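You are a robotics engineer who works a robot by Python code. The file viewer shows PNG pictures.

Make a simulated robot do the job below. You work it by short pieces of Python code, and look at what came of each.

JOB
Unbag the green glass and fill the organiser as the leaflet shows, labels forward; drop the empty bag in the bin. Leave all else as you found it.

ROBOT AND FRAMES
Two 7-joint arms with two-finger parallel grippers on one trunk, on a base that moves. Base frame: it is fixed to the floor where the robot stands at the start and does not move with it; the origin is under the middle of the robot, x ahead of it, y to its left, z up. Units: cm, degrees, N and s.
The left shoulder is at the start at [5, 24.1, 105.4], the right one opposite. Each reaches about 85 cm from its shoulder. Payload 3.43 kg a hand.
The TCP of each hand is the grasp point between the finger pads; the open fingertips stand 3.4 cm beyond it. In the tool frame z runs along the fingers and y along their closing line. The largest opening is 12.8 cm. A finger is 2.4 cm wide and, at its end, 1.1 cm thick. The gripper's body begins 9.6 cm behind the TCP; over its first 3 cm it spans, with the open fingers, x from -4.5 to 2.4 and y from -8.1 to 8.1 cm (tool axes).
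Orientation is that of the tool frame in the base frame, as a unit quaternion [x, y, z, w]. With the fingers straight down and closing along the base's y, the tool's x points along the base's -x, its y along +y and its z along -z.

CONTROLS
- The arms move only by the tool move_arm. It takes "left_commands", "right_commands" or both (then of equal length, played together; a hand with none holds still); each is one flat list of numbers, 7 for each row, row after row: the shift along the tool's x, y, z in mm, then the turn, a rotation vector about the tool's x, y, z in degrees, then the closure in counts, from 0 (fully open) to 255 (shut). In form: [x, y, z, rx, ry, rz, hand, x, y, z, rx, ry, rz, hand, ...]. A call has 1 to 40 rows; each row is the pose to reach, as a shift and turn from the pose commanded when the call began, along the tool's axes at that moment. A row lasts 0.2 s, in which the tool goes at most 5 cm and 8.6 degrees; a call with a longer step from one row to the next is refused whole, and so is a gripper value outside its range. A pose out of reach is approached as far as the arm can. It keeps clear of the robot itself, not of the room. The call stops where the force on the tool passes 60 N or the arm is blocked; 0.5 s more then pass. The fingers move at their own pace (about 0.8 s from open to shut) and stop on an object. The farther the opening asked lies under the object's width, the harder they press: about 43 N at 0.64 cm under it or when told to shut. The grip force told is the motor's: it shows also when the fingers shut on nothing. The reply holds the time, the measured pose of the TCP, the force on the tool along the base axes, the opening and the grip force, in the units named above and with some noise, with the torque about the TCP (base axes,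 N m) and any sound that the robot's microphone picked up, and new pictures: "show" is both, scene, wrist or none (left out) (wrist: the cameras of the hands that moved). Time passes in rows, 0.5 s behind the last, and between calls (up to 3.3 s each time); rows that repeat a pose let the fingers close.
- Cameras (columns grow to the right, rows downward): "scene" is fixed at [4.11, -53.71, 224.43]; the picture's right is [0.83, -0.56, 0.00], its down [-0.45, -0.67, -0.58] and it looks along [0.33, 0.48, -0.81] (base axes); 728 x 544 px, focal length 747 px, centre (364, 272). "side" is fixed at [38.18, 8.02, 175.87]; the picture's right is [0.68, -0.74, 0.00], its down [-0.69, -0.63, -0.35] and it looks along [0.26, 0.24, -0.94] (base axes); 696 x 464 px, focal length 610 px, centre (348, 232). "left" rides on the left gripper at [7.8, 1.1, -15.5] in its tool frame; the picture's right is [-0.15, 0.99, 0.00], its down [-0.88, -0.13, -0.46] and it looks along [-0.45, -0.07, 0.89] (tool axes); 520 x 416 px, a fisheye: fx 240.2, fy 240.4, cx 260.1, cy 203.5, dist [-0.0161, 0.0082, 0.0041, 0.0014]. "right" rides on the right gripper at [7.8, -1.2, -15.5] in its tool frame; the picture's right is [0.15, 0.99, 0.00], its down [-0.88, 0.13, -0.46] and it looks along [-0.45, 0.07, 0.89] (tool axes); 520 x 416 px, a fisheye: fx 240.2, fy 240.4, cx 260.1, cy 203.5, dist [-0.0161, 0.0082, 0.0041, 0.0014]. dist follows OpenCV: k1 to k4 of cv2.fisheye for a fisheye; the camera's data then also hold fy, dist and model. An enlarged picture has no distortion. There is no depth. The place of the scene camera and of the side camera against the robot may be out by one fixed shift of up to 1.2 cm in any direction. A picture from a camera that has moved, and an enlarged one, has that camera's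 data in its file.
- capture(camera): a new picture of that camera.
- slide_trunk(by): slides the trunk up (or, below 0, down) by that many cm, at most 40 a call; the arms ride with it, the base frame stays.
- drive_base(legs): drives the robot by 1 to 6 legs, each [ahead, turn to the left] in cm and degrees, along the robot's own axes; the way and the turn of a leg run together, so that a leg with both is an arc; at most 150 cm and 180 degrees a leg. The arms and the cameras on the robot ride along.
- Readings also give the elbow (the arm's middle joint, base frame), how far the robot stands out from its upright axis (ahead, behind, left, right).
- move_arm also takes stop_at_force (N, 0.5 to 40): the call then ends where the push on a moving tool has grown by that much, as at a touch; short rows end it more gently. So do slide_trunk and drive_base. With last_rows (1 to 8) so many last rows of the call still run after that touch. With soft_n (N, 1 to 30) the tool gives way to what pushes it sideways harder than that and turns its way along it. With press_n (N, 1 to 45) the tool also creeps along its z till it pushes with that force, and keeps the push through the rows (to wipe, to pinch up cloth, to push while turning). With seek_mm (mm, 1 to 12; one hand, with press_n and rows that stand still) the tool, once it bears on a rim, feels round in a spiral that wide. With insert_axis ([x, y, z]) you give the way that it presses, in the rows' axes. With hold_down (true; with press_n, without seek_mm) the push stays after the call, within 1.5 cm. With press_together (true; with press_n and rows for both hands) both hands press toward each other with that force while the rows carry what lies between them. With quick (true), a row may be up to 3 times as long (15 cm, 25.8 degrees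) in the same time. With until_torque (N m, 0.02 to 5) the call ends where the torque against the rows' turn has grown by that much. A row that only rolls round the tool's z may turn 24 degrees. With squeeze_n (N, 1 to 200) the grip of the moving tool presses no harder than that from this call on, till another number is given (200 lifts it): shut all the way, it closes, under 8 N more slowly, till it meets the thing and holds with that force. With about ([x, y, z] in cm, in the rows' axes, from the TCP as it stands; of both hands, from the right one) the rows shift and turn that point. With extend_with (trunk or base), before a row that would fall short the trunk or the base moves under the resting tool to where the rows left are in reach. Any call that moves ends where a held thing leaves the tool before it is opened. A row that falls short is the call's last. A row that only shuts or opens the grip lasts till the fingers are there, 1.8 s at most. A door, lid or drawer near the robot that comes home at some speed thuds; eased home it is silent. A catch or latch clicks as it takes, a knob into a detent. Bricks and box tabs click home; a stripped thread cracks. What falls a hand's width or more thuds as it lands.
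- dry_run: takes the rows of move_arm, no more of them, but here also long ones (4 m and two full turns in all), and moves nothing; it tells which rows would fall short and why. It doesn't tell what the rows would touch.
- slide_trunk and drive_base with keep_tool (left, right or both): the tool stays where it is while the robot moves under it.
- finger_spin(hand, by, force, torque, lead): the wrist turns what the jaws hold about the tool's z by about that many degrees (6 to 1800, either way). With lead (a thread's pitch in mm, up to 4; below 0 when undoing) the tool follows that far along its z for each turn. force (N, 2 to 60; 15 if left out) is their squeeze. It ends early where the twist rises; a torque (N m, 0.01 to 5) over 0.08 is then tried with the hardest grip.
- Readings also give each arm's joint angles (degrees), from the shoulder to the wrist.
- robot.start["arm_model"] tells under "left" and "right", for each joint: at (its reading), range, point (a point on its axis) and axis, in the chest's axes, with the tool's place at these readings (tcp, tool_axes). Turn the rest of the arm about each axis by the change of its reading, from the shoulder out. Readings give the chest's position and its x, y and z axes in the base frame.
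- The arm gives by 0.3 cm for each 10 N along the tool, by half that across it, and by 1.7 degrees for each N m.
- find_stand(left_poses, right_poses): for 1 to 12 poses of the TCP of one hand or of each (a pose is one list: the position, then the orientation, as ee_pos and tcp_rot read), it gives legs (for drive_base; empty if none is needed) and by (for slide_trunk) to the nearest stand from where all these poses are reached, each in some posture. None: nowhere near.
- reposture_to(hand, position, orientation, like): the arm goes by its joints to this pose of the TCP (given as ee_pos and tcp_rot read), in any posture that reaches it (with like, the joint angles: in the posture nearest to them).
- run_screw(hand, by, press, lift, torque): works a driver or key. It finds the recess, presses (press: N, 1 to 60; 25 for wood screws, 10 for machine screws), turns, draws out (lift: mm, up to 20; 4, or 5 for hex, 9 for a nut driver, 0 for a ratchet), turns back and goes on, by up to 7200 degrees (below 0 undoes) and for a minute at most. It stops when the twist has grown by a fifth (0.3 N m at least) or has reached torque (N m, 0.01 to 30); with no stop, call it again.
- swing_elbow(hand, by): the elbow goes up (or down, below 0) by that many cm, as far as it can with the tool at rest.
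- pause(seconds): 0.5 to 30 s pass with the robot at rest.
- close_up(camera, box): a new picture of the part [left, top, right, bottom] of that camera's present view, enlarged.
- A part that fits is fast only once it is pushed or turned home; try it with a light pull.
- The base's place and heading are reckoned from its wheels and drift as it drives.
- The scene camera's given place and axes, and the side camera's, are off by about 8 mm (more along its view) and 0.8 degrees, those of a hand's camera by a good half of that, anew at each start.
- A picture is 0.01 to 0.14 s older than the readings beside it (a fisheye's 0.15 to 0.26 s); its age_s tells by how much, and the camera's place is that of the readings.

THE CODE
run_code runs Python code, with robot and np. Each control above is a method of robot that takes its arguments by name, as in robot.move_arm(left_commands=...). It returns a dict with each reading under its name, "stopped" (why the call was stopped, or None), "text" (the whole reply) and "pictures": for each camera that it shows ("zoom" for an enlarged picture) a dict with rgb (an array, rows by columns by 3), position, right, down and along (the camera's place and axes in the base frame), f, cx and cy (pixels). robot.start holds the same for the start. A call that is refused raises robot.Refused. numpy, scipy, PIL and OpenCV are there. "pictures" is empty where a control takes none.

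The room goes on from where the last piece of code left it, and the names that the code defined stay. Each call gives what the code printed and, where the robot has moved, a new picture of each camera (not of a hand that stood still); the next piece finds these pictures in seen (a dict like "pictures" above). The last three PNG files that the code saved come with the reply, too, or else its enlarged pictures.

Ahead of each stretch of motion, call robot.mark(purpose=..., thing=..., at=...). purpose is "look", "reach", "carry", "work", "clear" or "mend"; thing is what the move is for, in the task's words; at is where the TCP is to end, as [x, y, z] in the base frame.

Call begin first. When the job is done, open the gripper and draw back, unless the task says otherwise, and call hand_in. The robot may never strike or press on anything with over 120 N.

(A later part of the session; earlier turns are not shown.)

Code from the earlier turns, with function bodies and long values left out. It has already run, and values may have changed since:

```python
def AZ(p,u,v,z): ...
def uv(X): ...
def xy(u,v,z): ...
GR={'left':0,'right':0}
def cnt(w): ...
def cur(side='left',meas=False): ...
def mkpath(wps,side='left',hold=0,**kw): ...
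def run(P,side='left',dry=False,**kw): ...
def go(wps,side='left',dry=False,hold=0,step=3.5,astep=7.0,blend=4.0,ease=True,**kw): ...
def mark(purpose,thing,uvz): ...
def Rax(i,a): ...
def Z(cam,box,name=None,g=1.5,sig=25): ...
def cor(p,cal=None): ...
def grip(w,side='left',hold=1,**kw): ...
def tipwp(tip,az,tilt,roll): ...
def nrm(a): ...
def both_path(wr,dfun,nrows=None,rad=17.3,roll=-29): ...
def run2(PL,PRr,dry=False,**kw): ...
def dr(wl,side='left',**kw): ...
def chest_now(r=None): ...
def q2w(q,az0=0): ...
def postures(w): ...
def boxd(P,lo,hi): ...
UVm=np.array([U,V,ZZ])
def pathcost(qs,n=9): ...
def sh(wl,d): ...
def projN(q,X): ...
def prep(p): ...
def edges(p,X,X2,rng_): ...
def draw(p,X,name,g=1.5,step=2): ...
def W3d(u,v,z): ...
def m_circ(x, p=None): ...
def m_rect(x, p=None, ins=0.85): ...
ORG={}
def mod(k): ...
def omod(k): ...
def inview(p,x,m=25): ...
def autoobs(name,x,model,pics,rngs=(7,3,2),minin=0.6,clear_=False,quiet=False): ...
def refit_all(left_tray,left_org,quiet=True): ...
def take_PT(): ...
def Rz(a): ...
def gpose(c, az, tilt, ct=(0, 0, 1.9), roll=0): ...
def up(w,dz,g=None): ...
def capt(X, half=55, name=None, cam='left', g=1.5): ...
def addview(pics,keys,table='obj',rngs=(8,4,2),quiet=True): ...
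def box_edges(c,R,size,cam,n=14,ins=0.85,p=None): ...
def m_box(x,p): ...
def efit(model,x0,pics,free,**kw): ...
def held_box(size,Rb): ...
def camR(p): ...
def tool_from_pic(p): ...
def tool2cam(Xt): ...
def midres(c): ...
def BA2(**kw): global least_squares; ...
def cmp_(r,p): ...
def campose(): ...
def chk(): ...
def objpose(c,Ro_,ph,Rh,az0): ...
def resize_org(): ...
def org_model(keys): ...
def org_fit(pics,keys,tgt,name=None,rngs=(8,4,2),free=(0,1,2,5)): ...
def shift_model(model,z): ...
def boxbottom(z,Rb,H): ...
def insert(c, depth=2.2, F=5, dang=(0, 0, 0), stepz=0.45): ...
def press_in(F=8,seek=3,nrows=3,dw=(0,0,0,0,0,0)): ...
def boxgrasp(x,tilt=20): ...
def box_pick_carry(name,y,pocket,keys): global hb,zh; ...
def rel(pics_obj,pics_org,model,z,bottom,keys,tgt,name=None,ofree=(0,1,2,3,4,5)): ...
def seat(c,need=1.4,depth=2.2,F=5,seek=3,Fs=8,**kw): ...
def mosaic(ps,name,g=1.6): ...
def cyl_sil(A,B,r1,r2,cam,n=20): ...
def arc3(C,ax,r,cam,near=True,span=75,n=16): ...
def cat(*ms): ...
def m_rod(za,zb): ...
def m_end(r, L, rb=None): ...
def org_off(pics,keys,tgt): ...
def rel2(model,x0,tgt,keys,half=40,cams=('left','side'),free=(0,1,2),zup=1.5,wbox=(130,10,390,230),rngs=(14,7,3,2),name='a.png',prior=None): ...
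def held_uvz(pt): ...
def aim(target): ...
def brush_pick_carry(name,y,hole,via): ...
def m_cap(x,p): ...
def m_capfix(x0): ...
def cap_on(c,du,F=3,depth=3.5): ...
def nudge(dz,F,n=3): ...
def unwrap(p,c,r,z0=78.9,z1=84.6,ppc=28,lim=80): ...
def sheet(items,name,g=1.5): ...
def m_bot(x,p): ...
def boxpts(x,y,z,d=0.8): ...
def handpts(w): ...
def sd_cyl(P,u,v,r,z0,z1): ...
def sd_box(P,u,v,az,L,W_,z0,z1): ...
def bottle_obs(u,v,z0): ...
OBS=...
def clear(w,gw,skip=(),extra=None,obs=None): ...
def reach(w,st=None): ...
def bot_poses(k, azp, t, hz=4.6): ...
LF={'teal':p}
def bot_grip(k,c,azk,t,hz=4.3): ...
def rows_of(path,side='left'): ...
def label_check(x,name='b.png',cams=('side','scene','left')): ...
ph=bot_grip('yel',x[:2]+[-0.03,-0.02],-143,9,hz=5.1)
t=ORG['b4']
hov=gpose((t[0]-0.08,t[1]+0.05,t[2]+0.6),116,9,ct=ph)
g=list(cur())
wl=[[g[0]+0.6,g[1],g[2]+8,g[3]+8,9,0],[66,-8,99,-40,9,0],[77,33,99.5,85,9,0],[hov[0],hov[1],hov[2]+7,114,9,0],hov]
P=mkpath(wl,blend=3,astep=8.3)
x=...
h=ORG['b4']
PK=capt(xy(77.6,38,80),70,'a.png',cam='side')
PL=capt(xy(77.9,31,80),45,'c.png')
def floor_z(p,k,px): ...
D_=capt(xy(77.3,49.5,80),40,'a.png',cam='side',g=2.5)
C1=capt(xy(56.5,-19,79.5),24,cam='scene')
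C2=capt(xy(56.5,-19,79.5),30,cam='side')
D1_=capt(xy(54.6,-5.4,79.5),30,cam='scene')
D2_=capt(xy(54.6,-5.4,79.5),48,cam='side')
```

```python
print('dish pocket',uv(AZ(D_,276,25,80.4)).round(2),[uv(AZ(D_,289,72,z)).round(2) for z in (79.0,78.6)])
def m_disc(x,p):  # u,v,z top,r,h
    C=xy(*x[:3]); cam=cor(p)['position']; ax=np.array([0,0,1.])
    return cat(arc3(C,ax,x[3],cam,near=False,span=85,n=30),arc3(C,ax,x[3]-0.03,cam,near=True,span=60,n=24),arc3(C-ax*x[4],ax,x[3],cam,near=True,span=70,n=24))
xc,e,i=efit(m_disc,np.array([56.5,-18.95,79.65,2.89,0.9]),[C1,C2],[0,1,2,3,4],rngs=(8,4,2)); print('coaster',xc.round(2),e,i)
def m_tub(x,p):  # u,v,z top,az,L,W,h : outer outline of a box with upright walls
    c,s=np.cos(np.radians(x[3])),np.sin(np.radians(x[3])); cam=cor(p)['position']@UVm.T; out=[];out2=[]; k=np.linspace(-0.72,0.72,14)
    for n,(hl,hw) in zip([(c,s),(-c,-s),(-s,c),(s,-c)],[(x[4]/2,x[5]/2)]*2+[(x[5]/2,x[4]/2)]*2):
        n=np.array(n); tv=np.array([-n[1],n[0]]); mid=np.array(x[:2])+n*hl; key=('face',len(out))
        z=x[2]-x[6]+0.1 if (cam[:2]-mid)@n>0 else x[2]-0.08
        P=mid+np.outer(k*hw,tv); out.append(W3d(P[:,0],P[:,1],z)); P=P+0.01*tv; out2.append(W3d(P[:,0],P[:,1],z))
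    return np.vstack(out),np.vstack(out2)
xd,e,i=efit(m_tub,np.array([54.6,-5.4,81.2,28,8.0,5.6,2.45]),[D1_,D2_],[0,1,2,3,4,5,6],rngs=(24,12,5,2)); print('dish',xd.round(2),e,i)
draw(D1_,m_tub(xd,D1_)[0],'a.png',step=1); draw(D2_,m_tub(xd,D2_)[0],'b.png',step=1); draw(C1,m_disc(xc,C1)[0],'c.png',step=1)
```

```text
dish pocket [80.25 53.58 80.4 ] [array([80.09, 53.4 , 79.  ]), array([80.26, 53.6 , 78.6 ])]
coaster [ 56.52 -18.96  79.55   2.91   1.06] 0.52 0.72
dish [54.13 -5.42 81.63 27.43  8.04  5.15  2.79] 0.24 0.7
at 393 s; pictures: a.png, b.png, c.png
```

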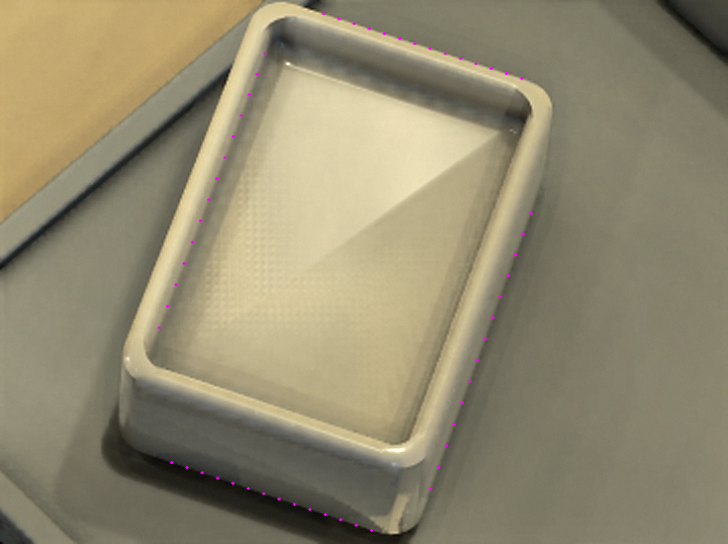

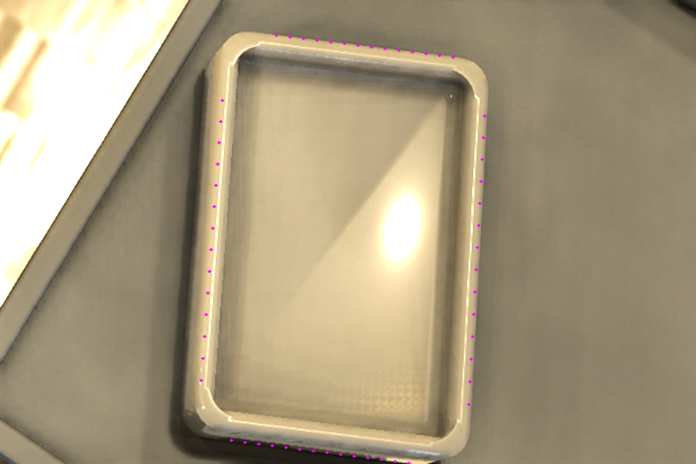

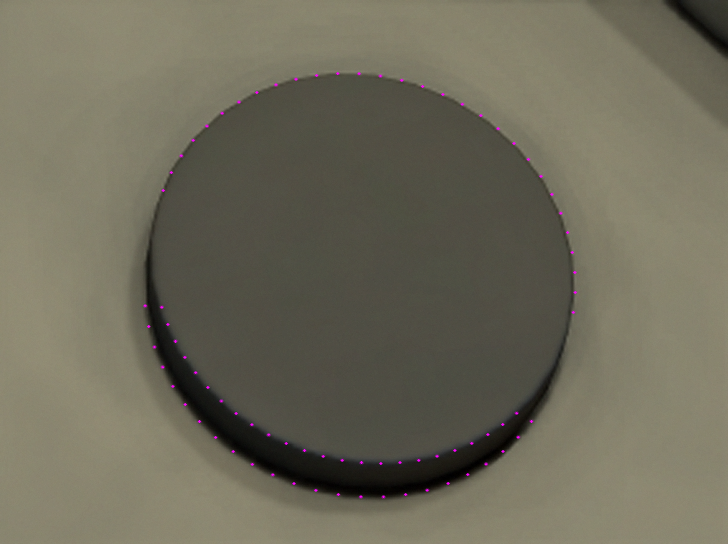

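```python
OBS['dish']=[('b',54.1,-5.25,27.5,8,5.6,78,81.6)]; OBS['coaster']=[('c',56.5,-18.95,2.9,78,79.75)]
w=list(cur()); hov=[56.4,-19.0,84.6,0,0,0]
wl=[[w[0],w[1],w[2]+8,w[3],9,0,cnt(3.4)],[76,33,98,92,6,0,cnt(3.4)],[60,-10,95,12,0,0,cnt(7.2)],up(hov,3.5),hov]
P=mkpath(wl,blend=3,astep=8); print([clear(list(w_),12.8*(1-w_[6]/255),('yel',)) for w_ in P[::2]])
if dr(wl,blend=3,astep=8):
    mark('clear','yellow bottle',wl[0]); r=grip(3.4,hold=2)
    mark('reach','coaster',up(hov,-2.05)); r=go(wl,blend=3,astep=8)
    p=capt(xy(56.4,-19,79.5),60); x,e,i=efit(m_disc,np.array([56.4,-19,79.75,2.9,1.0]),[p],[0,1],rngs=(16,8,4,2),name='a.png'); print(x,e,i)
    x2,e,i=efit(m_disc,x,[p],[0,1,2,4],rngs=(4,2)); print(x2,e,i)
    q=capt(xy(86,41,84),90,'b.png',cam='side'); chk()
```

```text
[(0.77, 'blue'), (2.78, 'blue'), (2.63, 'comb'), (7.12, 'comb'), (7.06, 'glass'), (5.56, 'glass'), (5.13, 'glass'), (6.24, 'glass'), (10.94, 'glass'), (10.49, 'dish'), (8.87, 'dish'), (6.36, 'dish'), (2.55, 'coaster')]
26 every row is in reach
t 394.1 stop None pose [ 84.12  38.74  85.58 119.01   9.04  -0.12] F [0.4, 0.2, -0.1] M [-0.02, 0.02, 0.01] w 3.44 gf 0.0
   q [72.4, 99.3, -93.3, 73.9, 91.9, -77.0, 131.6] elbow [ 57.89  38.92 118.11] chest [23.15, -0.26, 117.58]
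    ["left joints allow a turn about the tool's z of: [300.0, -40.0]", 'stops so far: 1']
t 399.7 stop None pose [ 56.53 -19.33  84.58   0.17  -0.34  -0.14] F [0.2, 0.8, -1.7] M [0.01, -0.01, 0.0] w 7.14 gf 0.0
   q [71.8, 30.1, -88.2, 113.7, 72.8, -89.4, 121.2] elbow [ 70.52   7.49 109.13] chest [22.98, -0.12, 117.71]
    ["left joints allow a turn about the tool's z of: [290.0, -50.0]", 'stops so far: 1']
[ 56.29520964 -19.03816871  79.75         2.9          1.        ] 0.48 0.63
[ 56.46062438 -19.0808737   79.42745259   2.9          1.65954326] 0.42 0.85
cam-derived [ 56.64 -19.41  84.55   0.24  -0.34   0.11] minus cmd [ 0.24 -0.41 -0.05  0.24 -0.34  0.11]
at 400 s; pictures: scene, left, side, a.png, b.png
```

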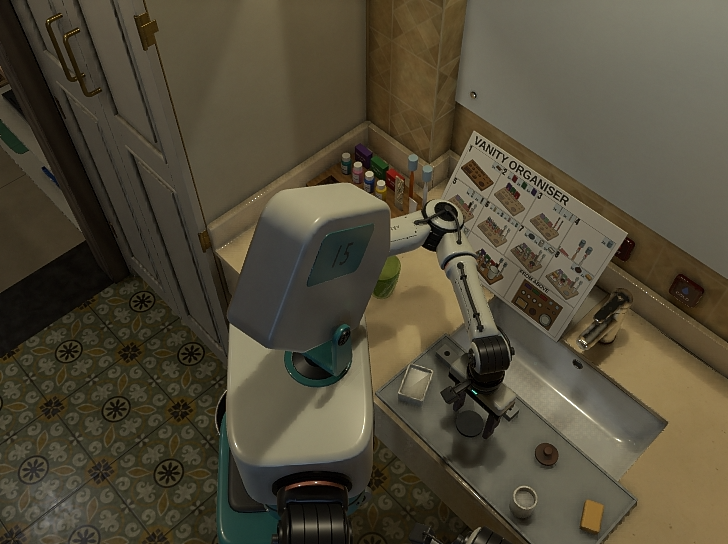

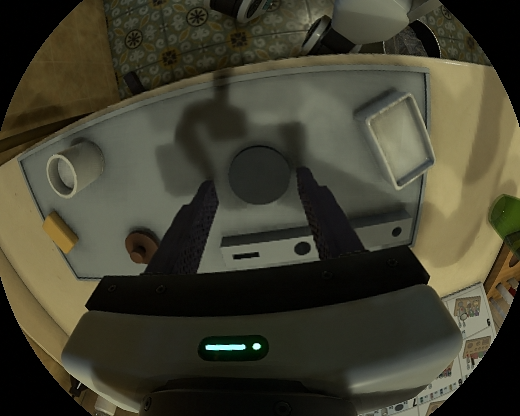

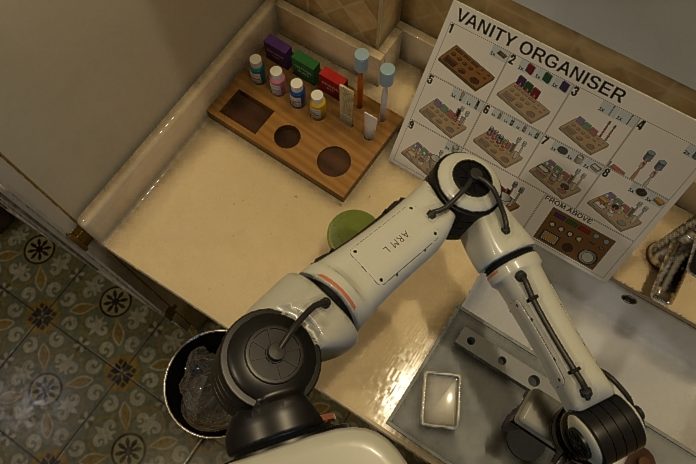

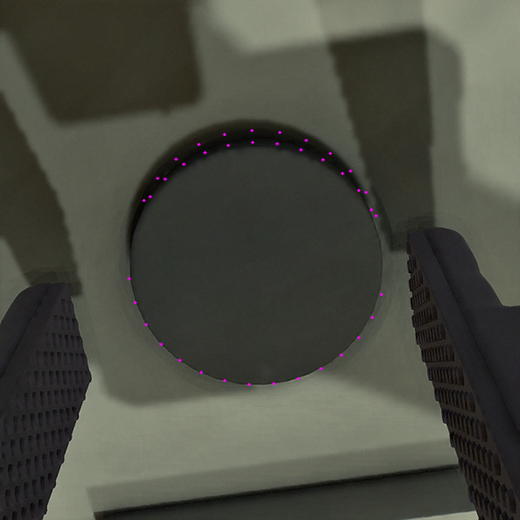

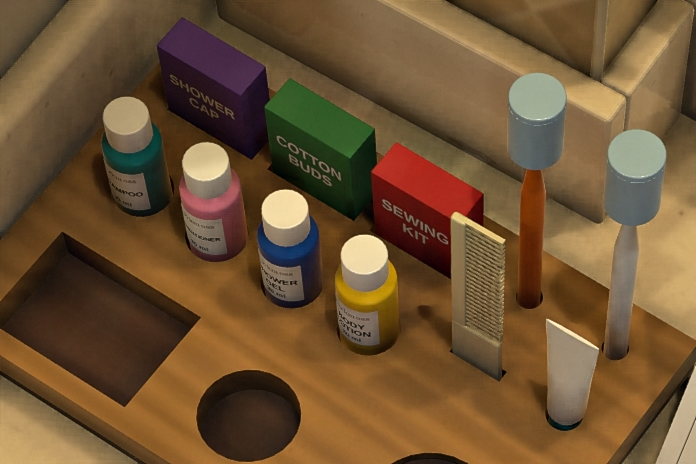

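```python
g=aim([56.35,-19.05,82.5,0,0,0])
r=go([g+[cnt(7.14)]],step=1.2,stop_at_force=4); w=chk()
if abs(w[2]-82.5)<0.25:
    r=grip(0,squeeze_n=20); w=chk()
    p=capt(xy(56.4,-19,79.5),62,'a.png'); q=capt(xy(56.4,-19,80.5),30,'b.png',cam='scene')
```

```text
cmd-cam [-0.24  0.41  0.05 -0.24  0.34 -0.11]
t 401.2 stop None pose [ 5.618e+01 -1.883e+01  8.259e+01 -6.000e-02  2.000e-02 -2.300e-01] F [0.0, 0.1, -0.5] M [-0.03, -0.01, -0.01] w 7.14 gf 0.1
   q [69.8, 30.1, -89.8, 113.4, 70.1, -88.0, 121.2] elbow [ 70.72   8.06 107.96] chest [22.98, -0.12, 117.71]
    ["left joints allow a turn about the tool's z of: [300.0, -60.0]", 'stops so far: 1']
cam-derived [ 5.628e+01 -1.885e+01  8.267e+01 -4.000e-02 -6.000e-02 -2.200e-01] minus cmd [ 0.16 -0.21  0.13  0.13 -0.29 -0.15]
t 402.5 stop None pose [ 5.617e+01 -1.883e+01  8.260e+01 -6.000e-02  2.000e-02 -2.300e-01] F [-0.1, 0.0, 0.1] M [0.0, 0.0, -0.01] w 5.61 gf 16.4
   q [69.8, 30.1, -89.8, 113.5, 70.1, -88.1, 121.2] elbow [ 70.72   8.06 107.96] chest [22.98, -0.12, 117.71]
    ["left joints allow a turn about the tool's z of: [300.0, -60.0]", 'stops so far: 1']
cam-derived [ 5.627e+01 -1.885e+01  8.269e+01 -2.000e-02 -4.000e-02 -2.100e-01] minus cmd [ 0.16 -0.21  0.16  0.14 -0.28 -0.14]
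at 403 s; pictures: scene, left, side, a.png, b.png
```

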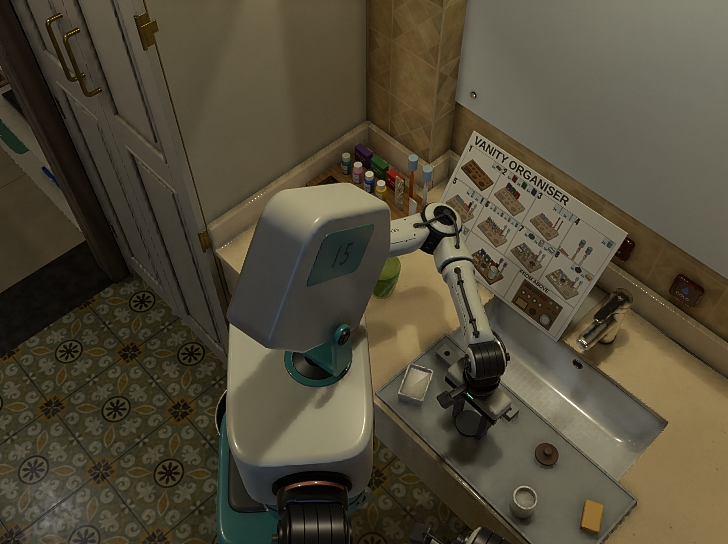

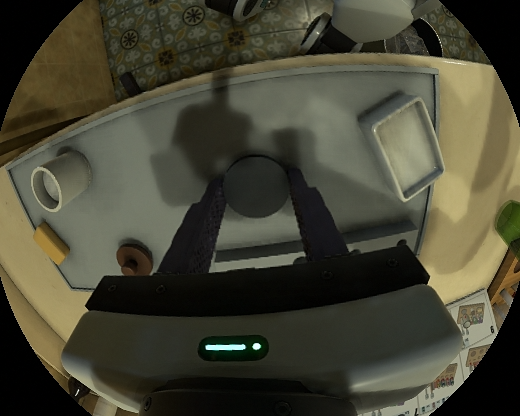

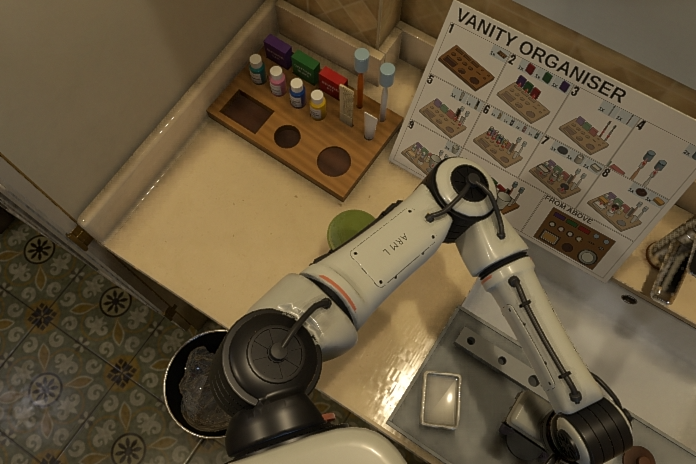

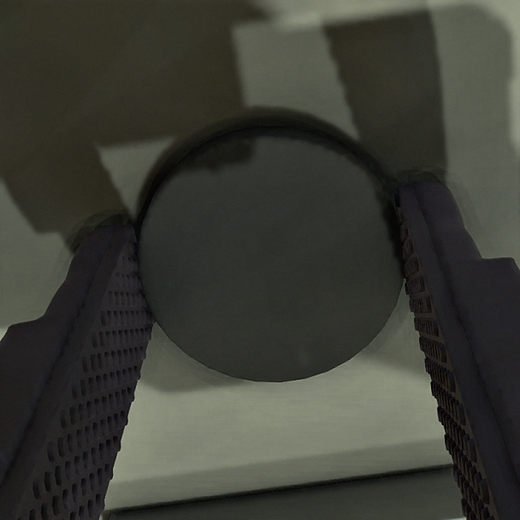

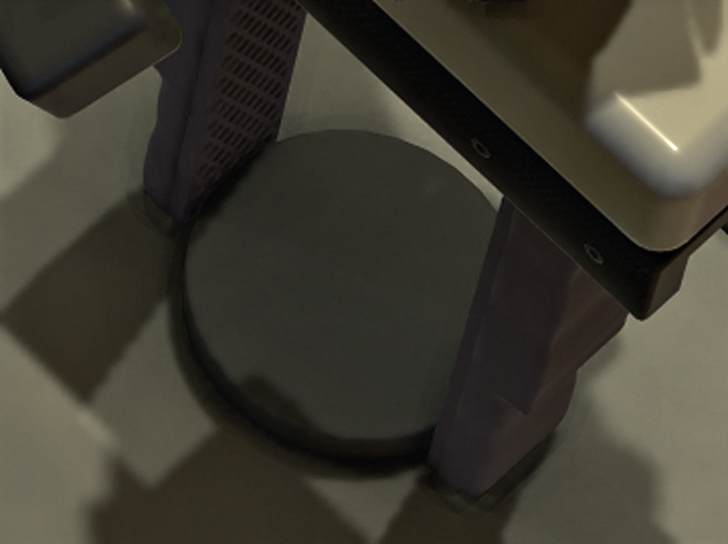

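```python
P_,R_=campose(); ph=np.array([-0.07,0,82.66-78.75]); t=ORG['glass']; g=list(cur())
hov=gpose((t[0],t[1]-0.1,t[2]+0.6),0,0,ct=ph)
wl=[up(g,6.5),[73,-2,93,0,0,0],[77.5,25,92,0,0,0],up(hov,3),hov]
P=mkpath(wl,blend=3); print([clear(list(w_),5.8,('coaster',)) for w_ in P[::2]])
if dr(wl,blend=3):
    mark('carry','coaster',up(hov,-1.1)); r=go(wl,blend=3,step=3.2)
    x0=np.array(held_uvz(ph)+[0,0]); print(x0)
    def m_coast(x,p):
        o=p.get('off',np.zeros(3)); C=xy(*(np.array(x[:3])+o)); ax=nrm(xy(x[3]/10,x[4]/10,1)); cam=cor(p)['position']
        return cat(arc3(C+ax*0.97,ax,2.89,cam,near=False,span=55,n=24),arc3(C+ax*0.97,ax,2.86,cam,near=True,span=50,n=24))
    c,x=rel2(m_coast,x0,'glass',['jar','dish'],half=62,wbox=(230,60,470,300),cams=('left','side'),rngs=(10,5,3,2),zup=0.8)
```

```text
[(1.4, 'tray'), (6.42, 'tray'), (6.46, 'rack'), (7.53, 'rack'), (9.44, 'rack'), (10.86, 'glass'), (6.0, 'glass'), (4.36, 'glass'), (5.43, 'glass'), (6.29, 'org'), (2.13, 'org')]
22 every row is in reach
t 407.7 stop None pose [ 7.804e+01  3.082e+01  8.489e+01  6.000e-02  1.300e-01 -2.200e-01] F [0.5, 0.2, -0.5] M [-0.01, 0.0, -0.03] w 5.59 gf 21.0
   q [72.4, 110.8, -95.4, 100.8, 91.9, -67.3, 27.1] elbow [ 52.57  41.68 120.19] chest [23.03, -0.09, 117.41]
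    ["left joints allow a turn about the tool's z of: [190.0, -140.0]", 'stops so far: 1']
[78.11047081 30.84545951 80.98370453  0.          0.        ]
left offset [-0.07 -0.11  0.  ] 0.38 1.0
side offset [0.05 0.02 0.  ] 0.24 0.4
end [77.81 31.03 81.59  0.    0.  ] 0.55 0.58 => correction [ 0.13 -0.08 -1.19]
at 408 s; pictures: scene, left, side, a.png
```

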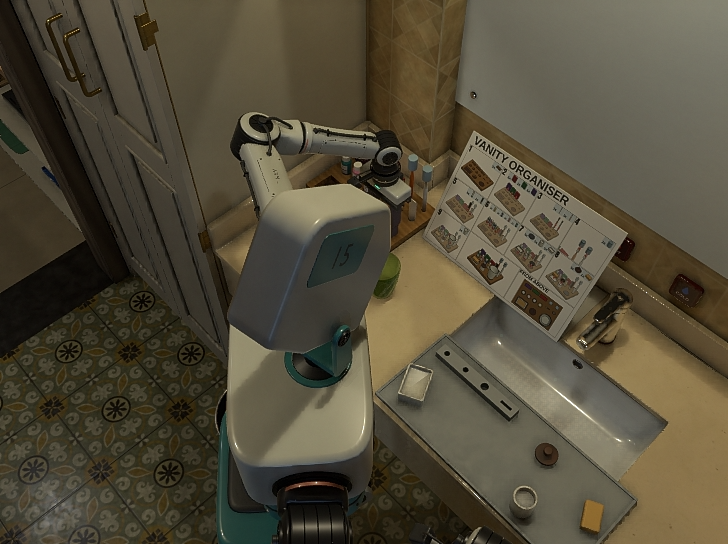

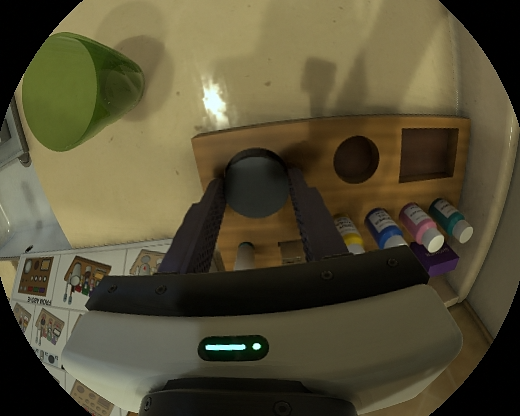

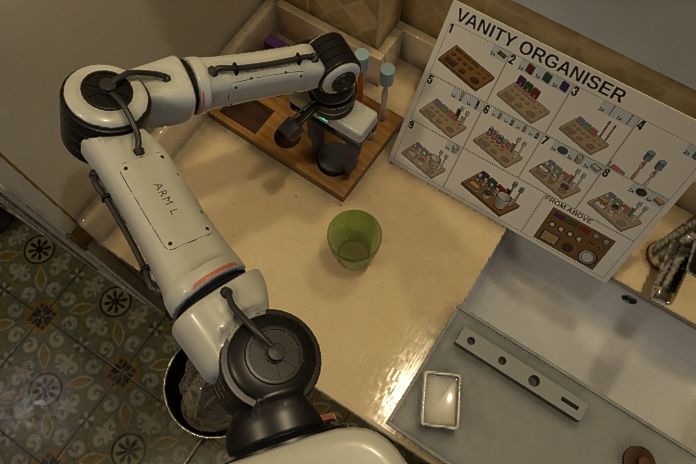

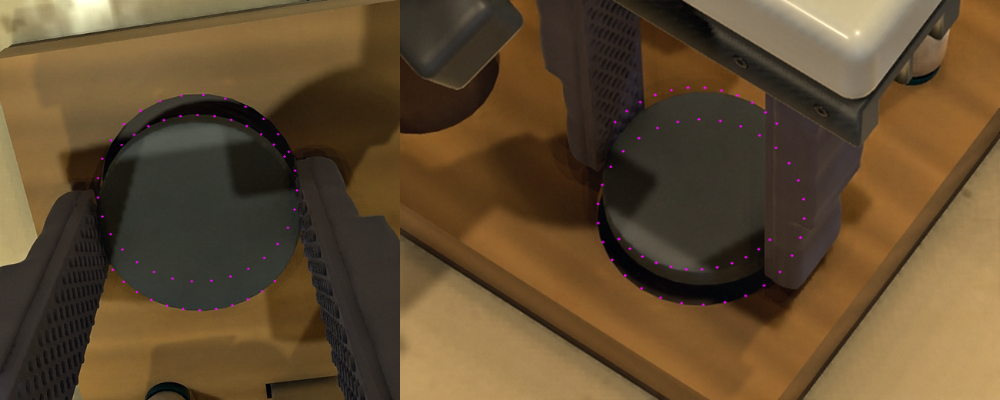

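```python
def m_coast(x,p):
    o=p.get('off',np.zeros(3)); C=xy(*(np.array(x[:3])+o)); ax=nrm(xy(x[3]/10,x[4]/10,1)); cam=cor(p)['position']
    return cat(arc3(C+ax*x[5],ax,2.89,cam,near=False,span=55,n=24),arc3(C+ax*x[5],ax,2.87,cam,near=True,span=50,n=20),arc3(C,ax,2.89,cam,near=True,span=50,n=20))
x0=np.r_[x0[:3],0,0,0.95]
pa=capt(xy(78,31,81.3),45,'b.png',g=2.5); pb=capt(xy(78,31,81.3),30,'c.png',cam='side',g=2.5)
c,x=rel2(m_coast,x0,'glass',['jar','dish'],half=50,wbox=(230,60,470,300),cams=('left','side'),rngs=(6,4,3,2),zup=0.8,free=(0,1,2,5))
c2,x2=rel2(m_coast,x,'glass',['jar','dish'],half=50,wbox=(230,60,470,300),cams=('left','side'),rngs=(4,3,2),zup=0.8,free=(0,1,2,3,5))
```

```text
left offset [-0.07 -0.11  0.  ] 0.38 1.0
side offset [0.05 0.02 0.  ] 0.22 0.4
end [78.22 30.95 81.04  0.    0.    0.78] 0.59 0.48 => correction [-0.28  0.   -0.64]
left offset [-0.07 -0.11  0.  ] 0.38 1.0
side offset [0.05 0.02 0.  ] 0.23 0.4
end [78.27 30.96 80.97 -0.27  0.    0.78] 0.45 0.66 => correction [-0.33 -0.01 -0.57]
at 408 s; pictures: b.png, c.png, a.png
```

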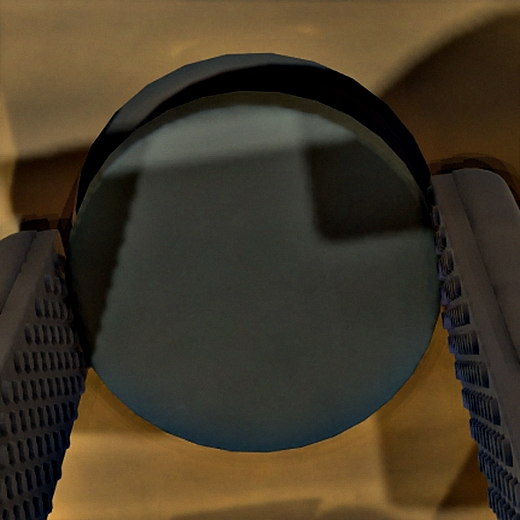

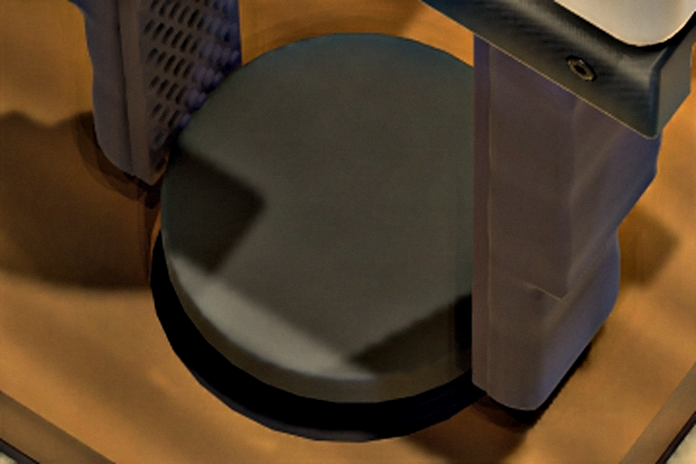

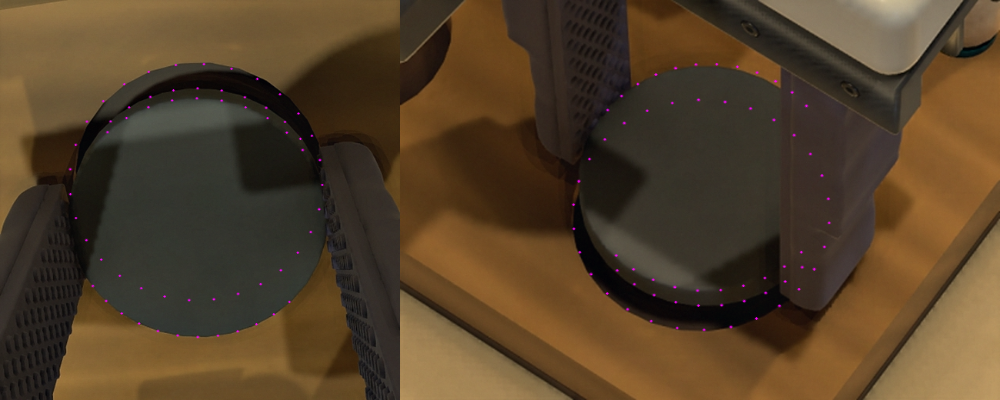

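```python
d=insert(np.array([-0.3,0.0,-0.62]),depth=0.9,F=3,stepz=0.25)
pa=capt(xy(78,31,80.6),45,'b.png',g=2.5); pb=capt(xy(78,31,80.6),30,'c.png',cam='side',g=2.5)
x0=np.r_[np.array(held_uvz(ph))+[0.12,0.1,0],0,0,0.8]; print(x0)
```

```text
resync; dev 0.77 cm 0.3 deg
t 409.7 stop stopped in row 8 (left hand): the force on the tool changed by as much as was asked; the commanded pose now lies on the row's line, as far along as the tool got pose [ 7.766e+01  3.090e+01  8.416e+01  1.700e-01 -2.300e-01 -2.000e-02] F [-0.4, 0.6, -0.8] M [-0.02, 0.02, 0.0] w 5.59 gf 21.7
   q [71.8, 110.7, -96.4, 100.8, 92.4, -65.9, 27.1] elbow [ 52.39  41.08 120.02] chest [23.02, -0.1, 117.4]
    ["left joints allow a turn about the tool's z of: [200.0, -140.0]", 'stops so far: 1', "stopped in row 8 (left hand): the force on the tool changed by as much as was asked; the commanded pose now lies on the row's line, as far along as the tool got"]
below the rim by 0.03
[77.85637769 30.7928488  80.33342407  0.          0.          0.8       ]
at 410 s; pictures: scene, left, side, b.png, c.png
```

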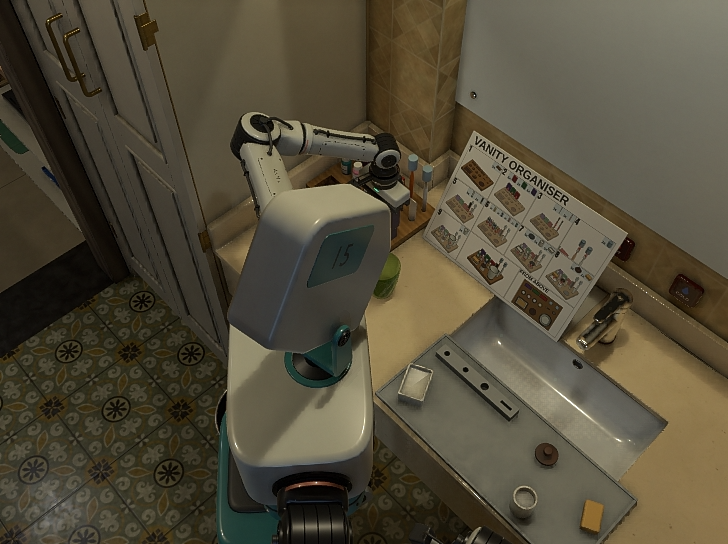

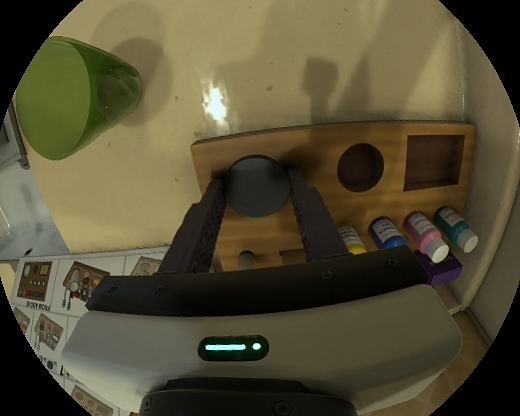

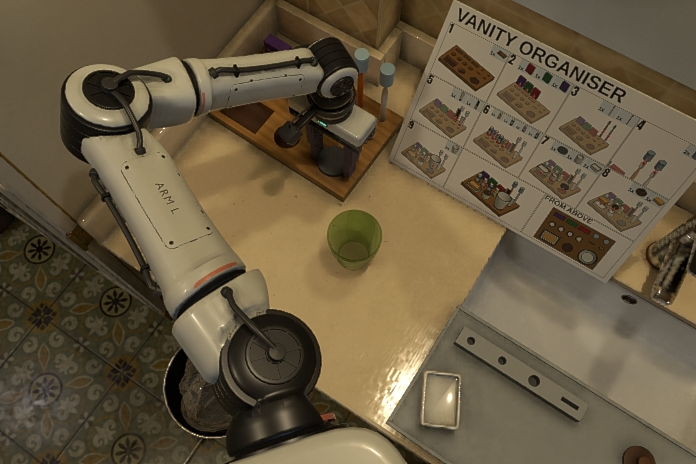

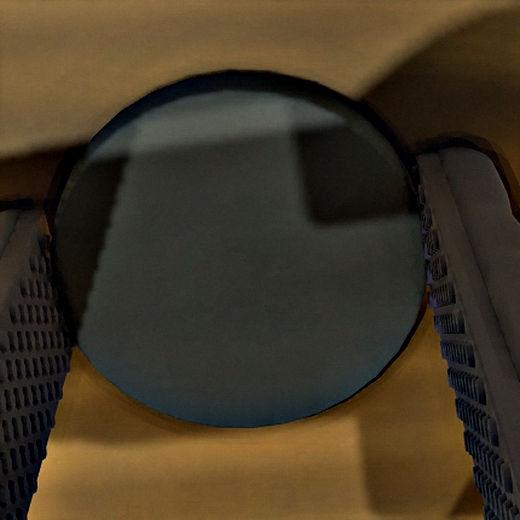

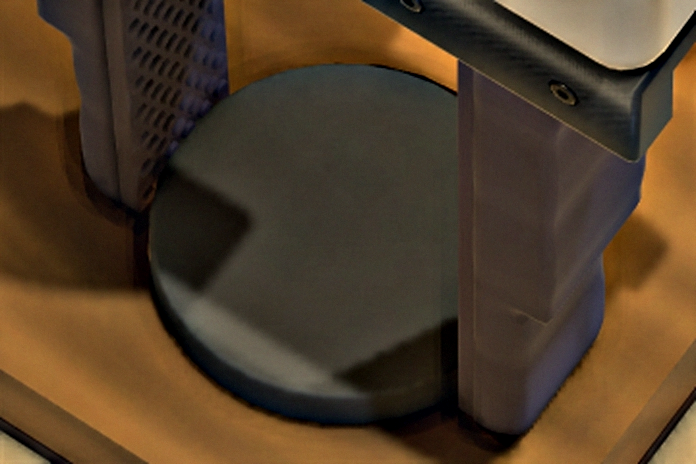

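```python
def m_top(x,p):
    o=p.get('off',np.zeros(3)); C=xy(*(np.array(x[:3])+o)); ax=nrm(xy(x[3]/10,x[4]/10,1)); cam=cor(p)['position']
    return cat(arc3(C,ax,2.88,cam,near=False,span=70,n=30),arc3(C,ax,2.87,cam,near=True,span=60,n=26))
pa['off'],e,i=org_off([Z('left',[230,60,480,310])],['jar','dish'],'glass'); print(pa['off'],e,i)
pb['off'],e,i=org_off([capt(xy(78,42,80.4),90,cam='side')],['dish'],'glass'); print(pb['off'],e,i); pb['off']=np.array([0.04,0.02,0])
for s in ([77.9,30.9,81.0,0,0],[77.9,30.9,80.9,1.0,0],[77.9,30.9,80.7,0,0]):
    xx,e,i=efit(m_top,np.array(s),[pa,pb],[0,1,2,3,4],rngs=(10,6,3,2)); print(xx.round(2),e,i)
o=ORG['glass'].copy()
for P_,nm in ((pa,'b.png'),(pb,'c.png')):
    oo=o.copy(); oo[:3]+=P_['off']; draw(P_,np.vstack([m_top(xx,P_)[0],m_circ(oo)[0][::2]]),nm,g=2.5,step=1)
```

```text
[ 0.11609526 -0.06020068  0.        ] 0.35 0.87
[0.02789017 0.01096842 0.        ] 0.19 0.69
[77.64 30.81 81.36  0.73  0.09] 0.44 0.66
[77.64 30.81 81.36  0.74  0.1 ] 0.48 0.7
[77.64 30.81 81.36  0.75  0.11] 0.49 0.68
at 410 s; pictures: b.png, c.png
```

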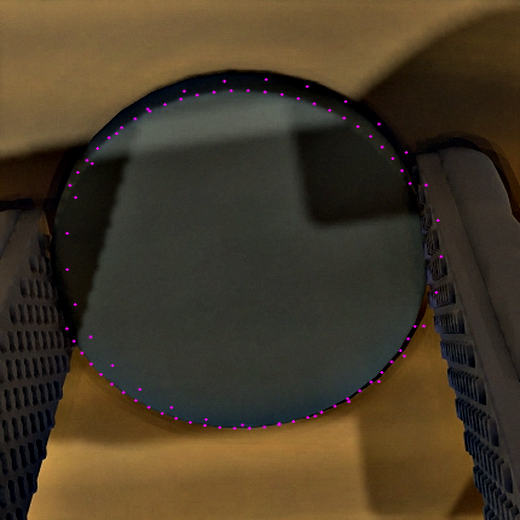

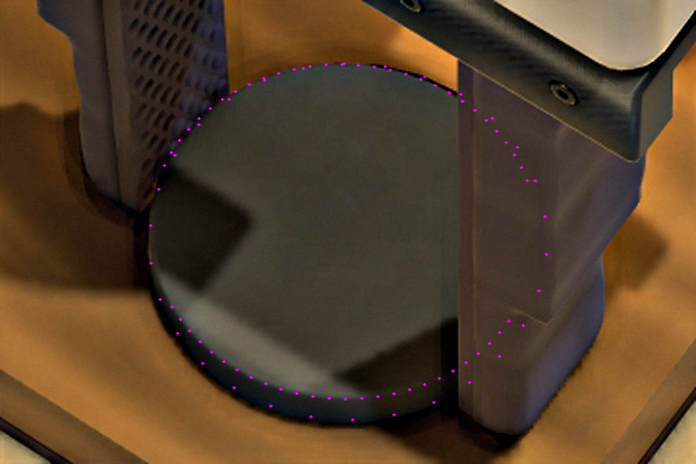

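```python
w0=cur(); r=run(np.array([list(w0+[0.26*f,0.12*f,0.12,0,0,0])+[GR['left']] for f in (0.5,1.0)]))
def coaster_fit(s):
    pa=capt(xy(78,31,80.6),45); pb=capt(xy(78,31,80.6),30,cam='side')
    pa['off'],e,i=org_off([Z('left',[230,60,480,310])],['jar','dish'],'glass'); print(pa['off'].round(2),e,i); pb['off']=np.array([0.04,0.02,0])
    xx,e,i=efit(m_top,np.array(s),[pa,pb],[0,1,2,3,4],rngs=(10,6,3,2)); print(xx.round(2),e,i)
    for P_,nm in ((pa,'b.png'),(pb,'c.png')):
        oo=ORG['glass'].copy(); oo[:3]+=P_['off']; draw(P_,np.vstack([m_top(xx,P_)[0],m_circ(oo)[0][::2]]),nm,g=2.5,step=1)
    return xx
xx=coaster_fit([77.9,30.93,81.45,0.7,0.1])
```

```text
t 410.4 stop None pose [77.89 30.85 84.23  0.17 -0.24  0.09] F [-0.1, 0.1, -0.3] M [0.0, 0.02, 0.0] w 5.59 gf 20.8
   q [71.8, 110.3, -96.3, 100.1, 92.6, -66.0, 26.6] elbow [ 52.84  41.34 120.  ] chest [23.03, -0.09, 117.4]
    ["left joints allow a turn about the tool's z of: [200.0, -140.0]", 'stops so far: 1']
[0.16 0.1  0.  ] 0.44 0.87
[77.76 30.86 81.65  1.04  0.  ] 0.54 0.55
at 410 s; pictures: scene, side, b.png, c.png
```

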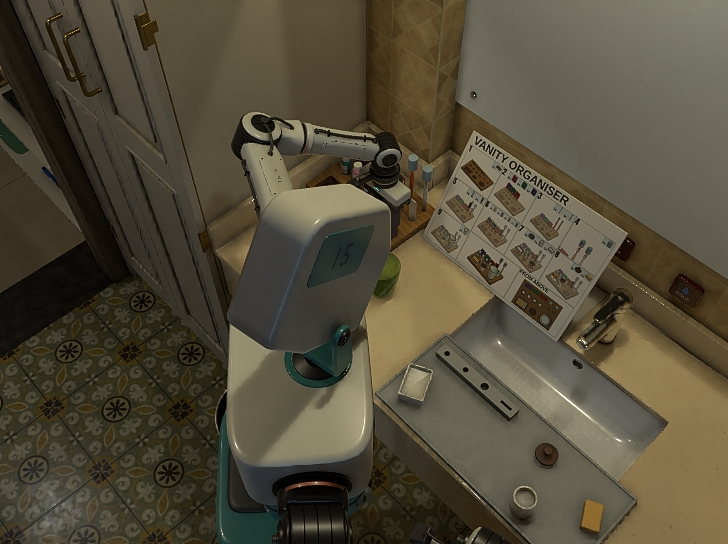

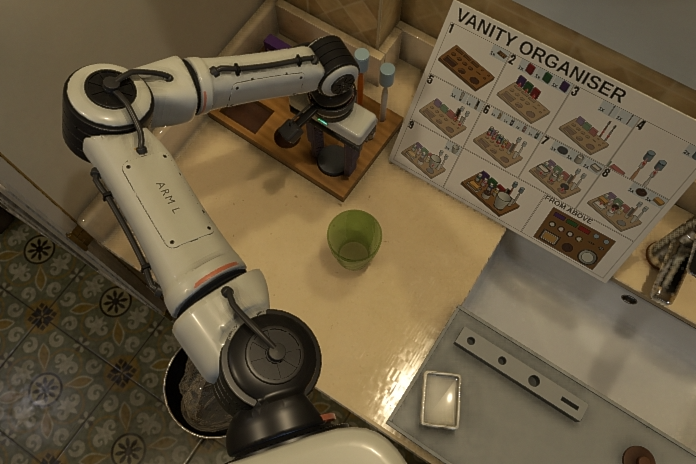

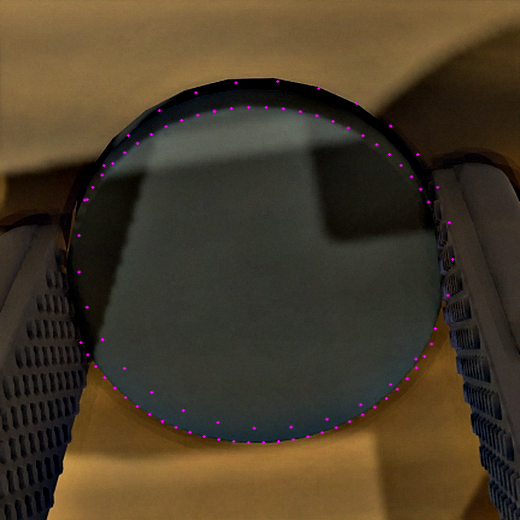

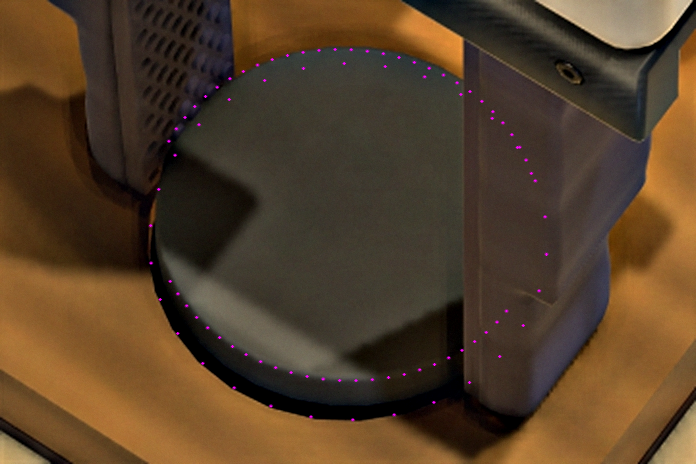

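```python
r=nudge(-1.0,3,n=4); print(held_uvz(ph))
pa=capt(xy(78,31,80.6),45,'b.png',g=2.5); pb=capt(xy(78,31,80.6),30,'c.png',cam='side',g=2.5)
```

```text
resync; dev 0.78 cm 0.2 deg
t 411.5 stop stopped in row 3 (left hand): the force on the tool changed by as much as was asked; the commanded pose now lies on the row's line, as far along as the tool got pose [ 7.795e+01  3.086e+01  8.415e+01  1.700e-01 -1.200e-01 -1.000e-02] F [-0.6, -0.1, 0.7] M [0.0, 0.0, 0.01] w 5.59 gf 21.3
   q [71.6, 110.2, -96.4, 100.1, 92.5, -65.8, 26.7] elbow [ 52.95  41.79 120.08] chest [23.02, -0.1, 117.4]
    ["left joints allow a turn about the tool's z of: [200.0, -140.0]", 'stops so far: 1', "stopped in row 3 (left hand): the force on the tool changed by as much as was asked; the commanded pose now lies on the row's line, as far along as the tool got"]
moved -0.18
[np.float64(77.98550711726396), np.float64(30.825221614481922), np.float64(80.21235784682658)]
at 411 s; pictures: scene, side, b.png, c.png
```

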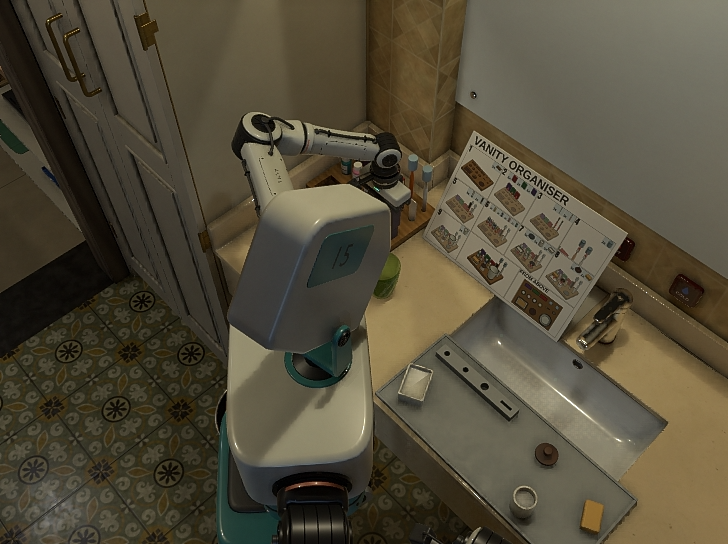

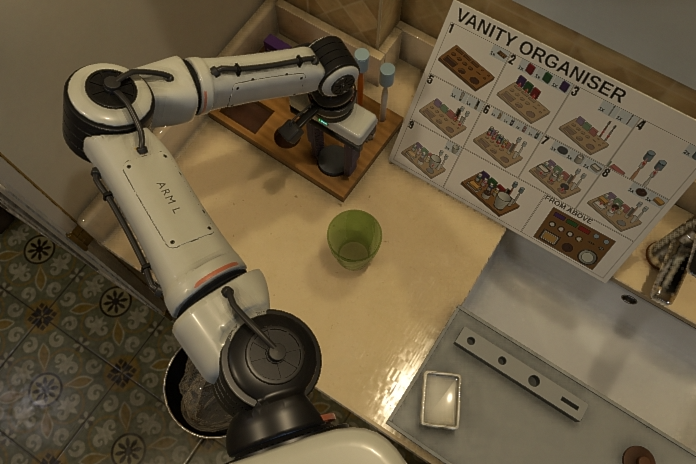

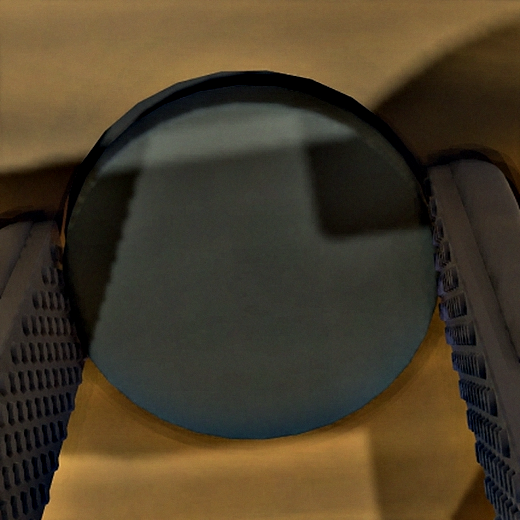

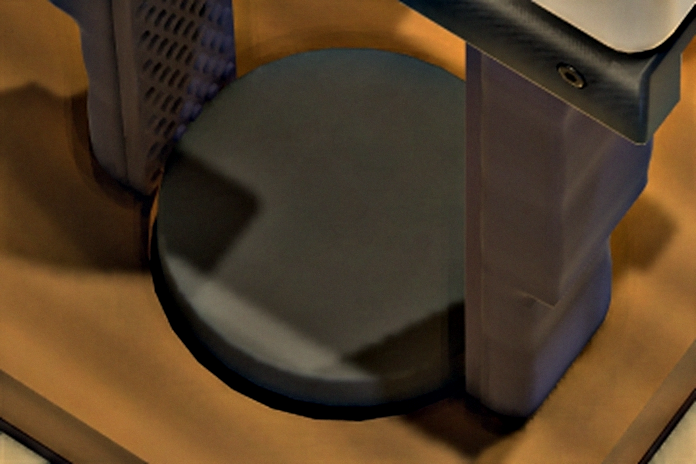

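```python
mark('clear','coaster',up(list(cur()),8)); r=grip(6.7,hold=2)
xx=coaster_fit([77.94,30.95,80.6,0,0])
```

```text
t 412.4 stop None pose [ 7.795e+01  3.086e+01  8.415e+01  1.700e-01 -1.200e-01 -1.000e-02] F [0.5, 0.1, -0.3] M [-0.03, -0.04, 0.0] w 6.71 gf 0.0
   q [71.6, 110.2, -96.4, 100.1, 92.5, -65.8, 26.7] elbow [ 52.95  41.79 120.08] chest [23.02, -0.1, 117.4]
    ["left joints allow a turn about the tool's z of: [200.0, -140.0]", 'stops so far: 1']
[ 0.04 -0.05  0.  ] 0.3 1.0
[77.74 30.89 80.87 -1.23 -0.19] 0.5 0.69
at 412 s; pictures: scene, left, side, b.png, c.png
```

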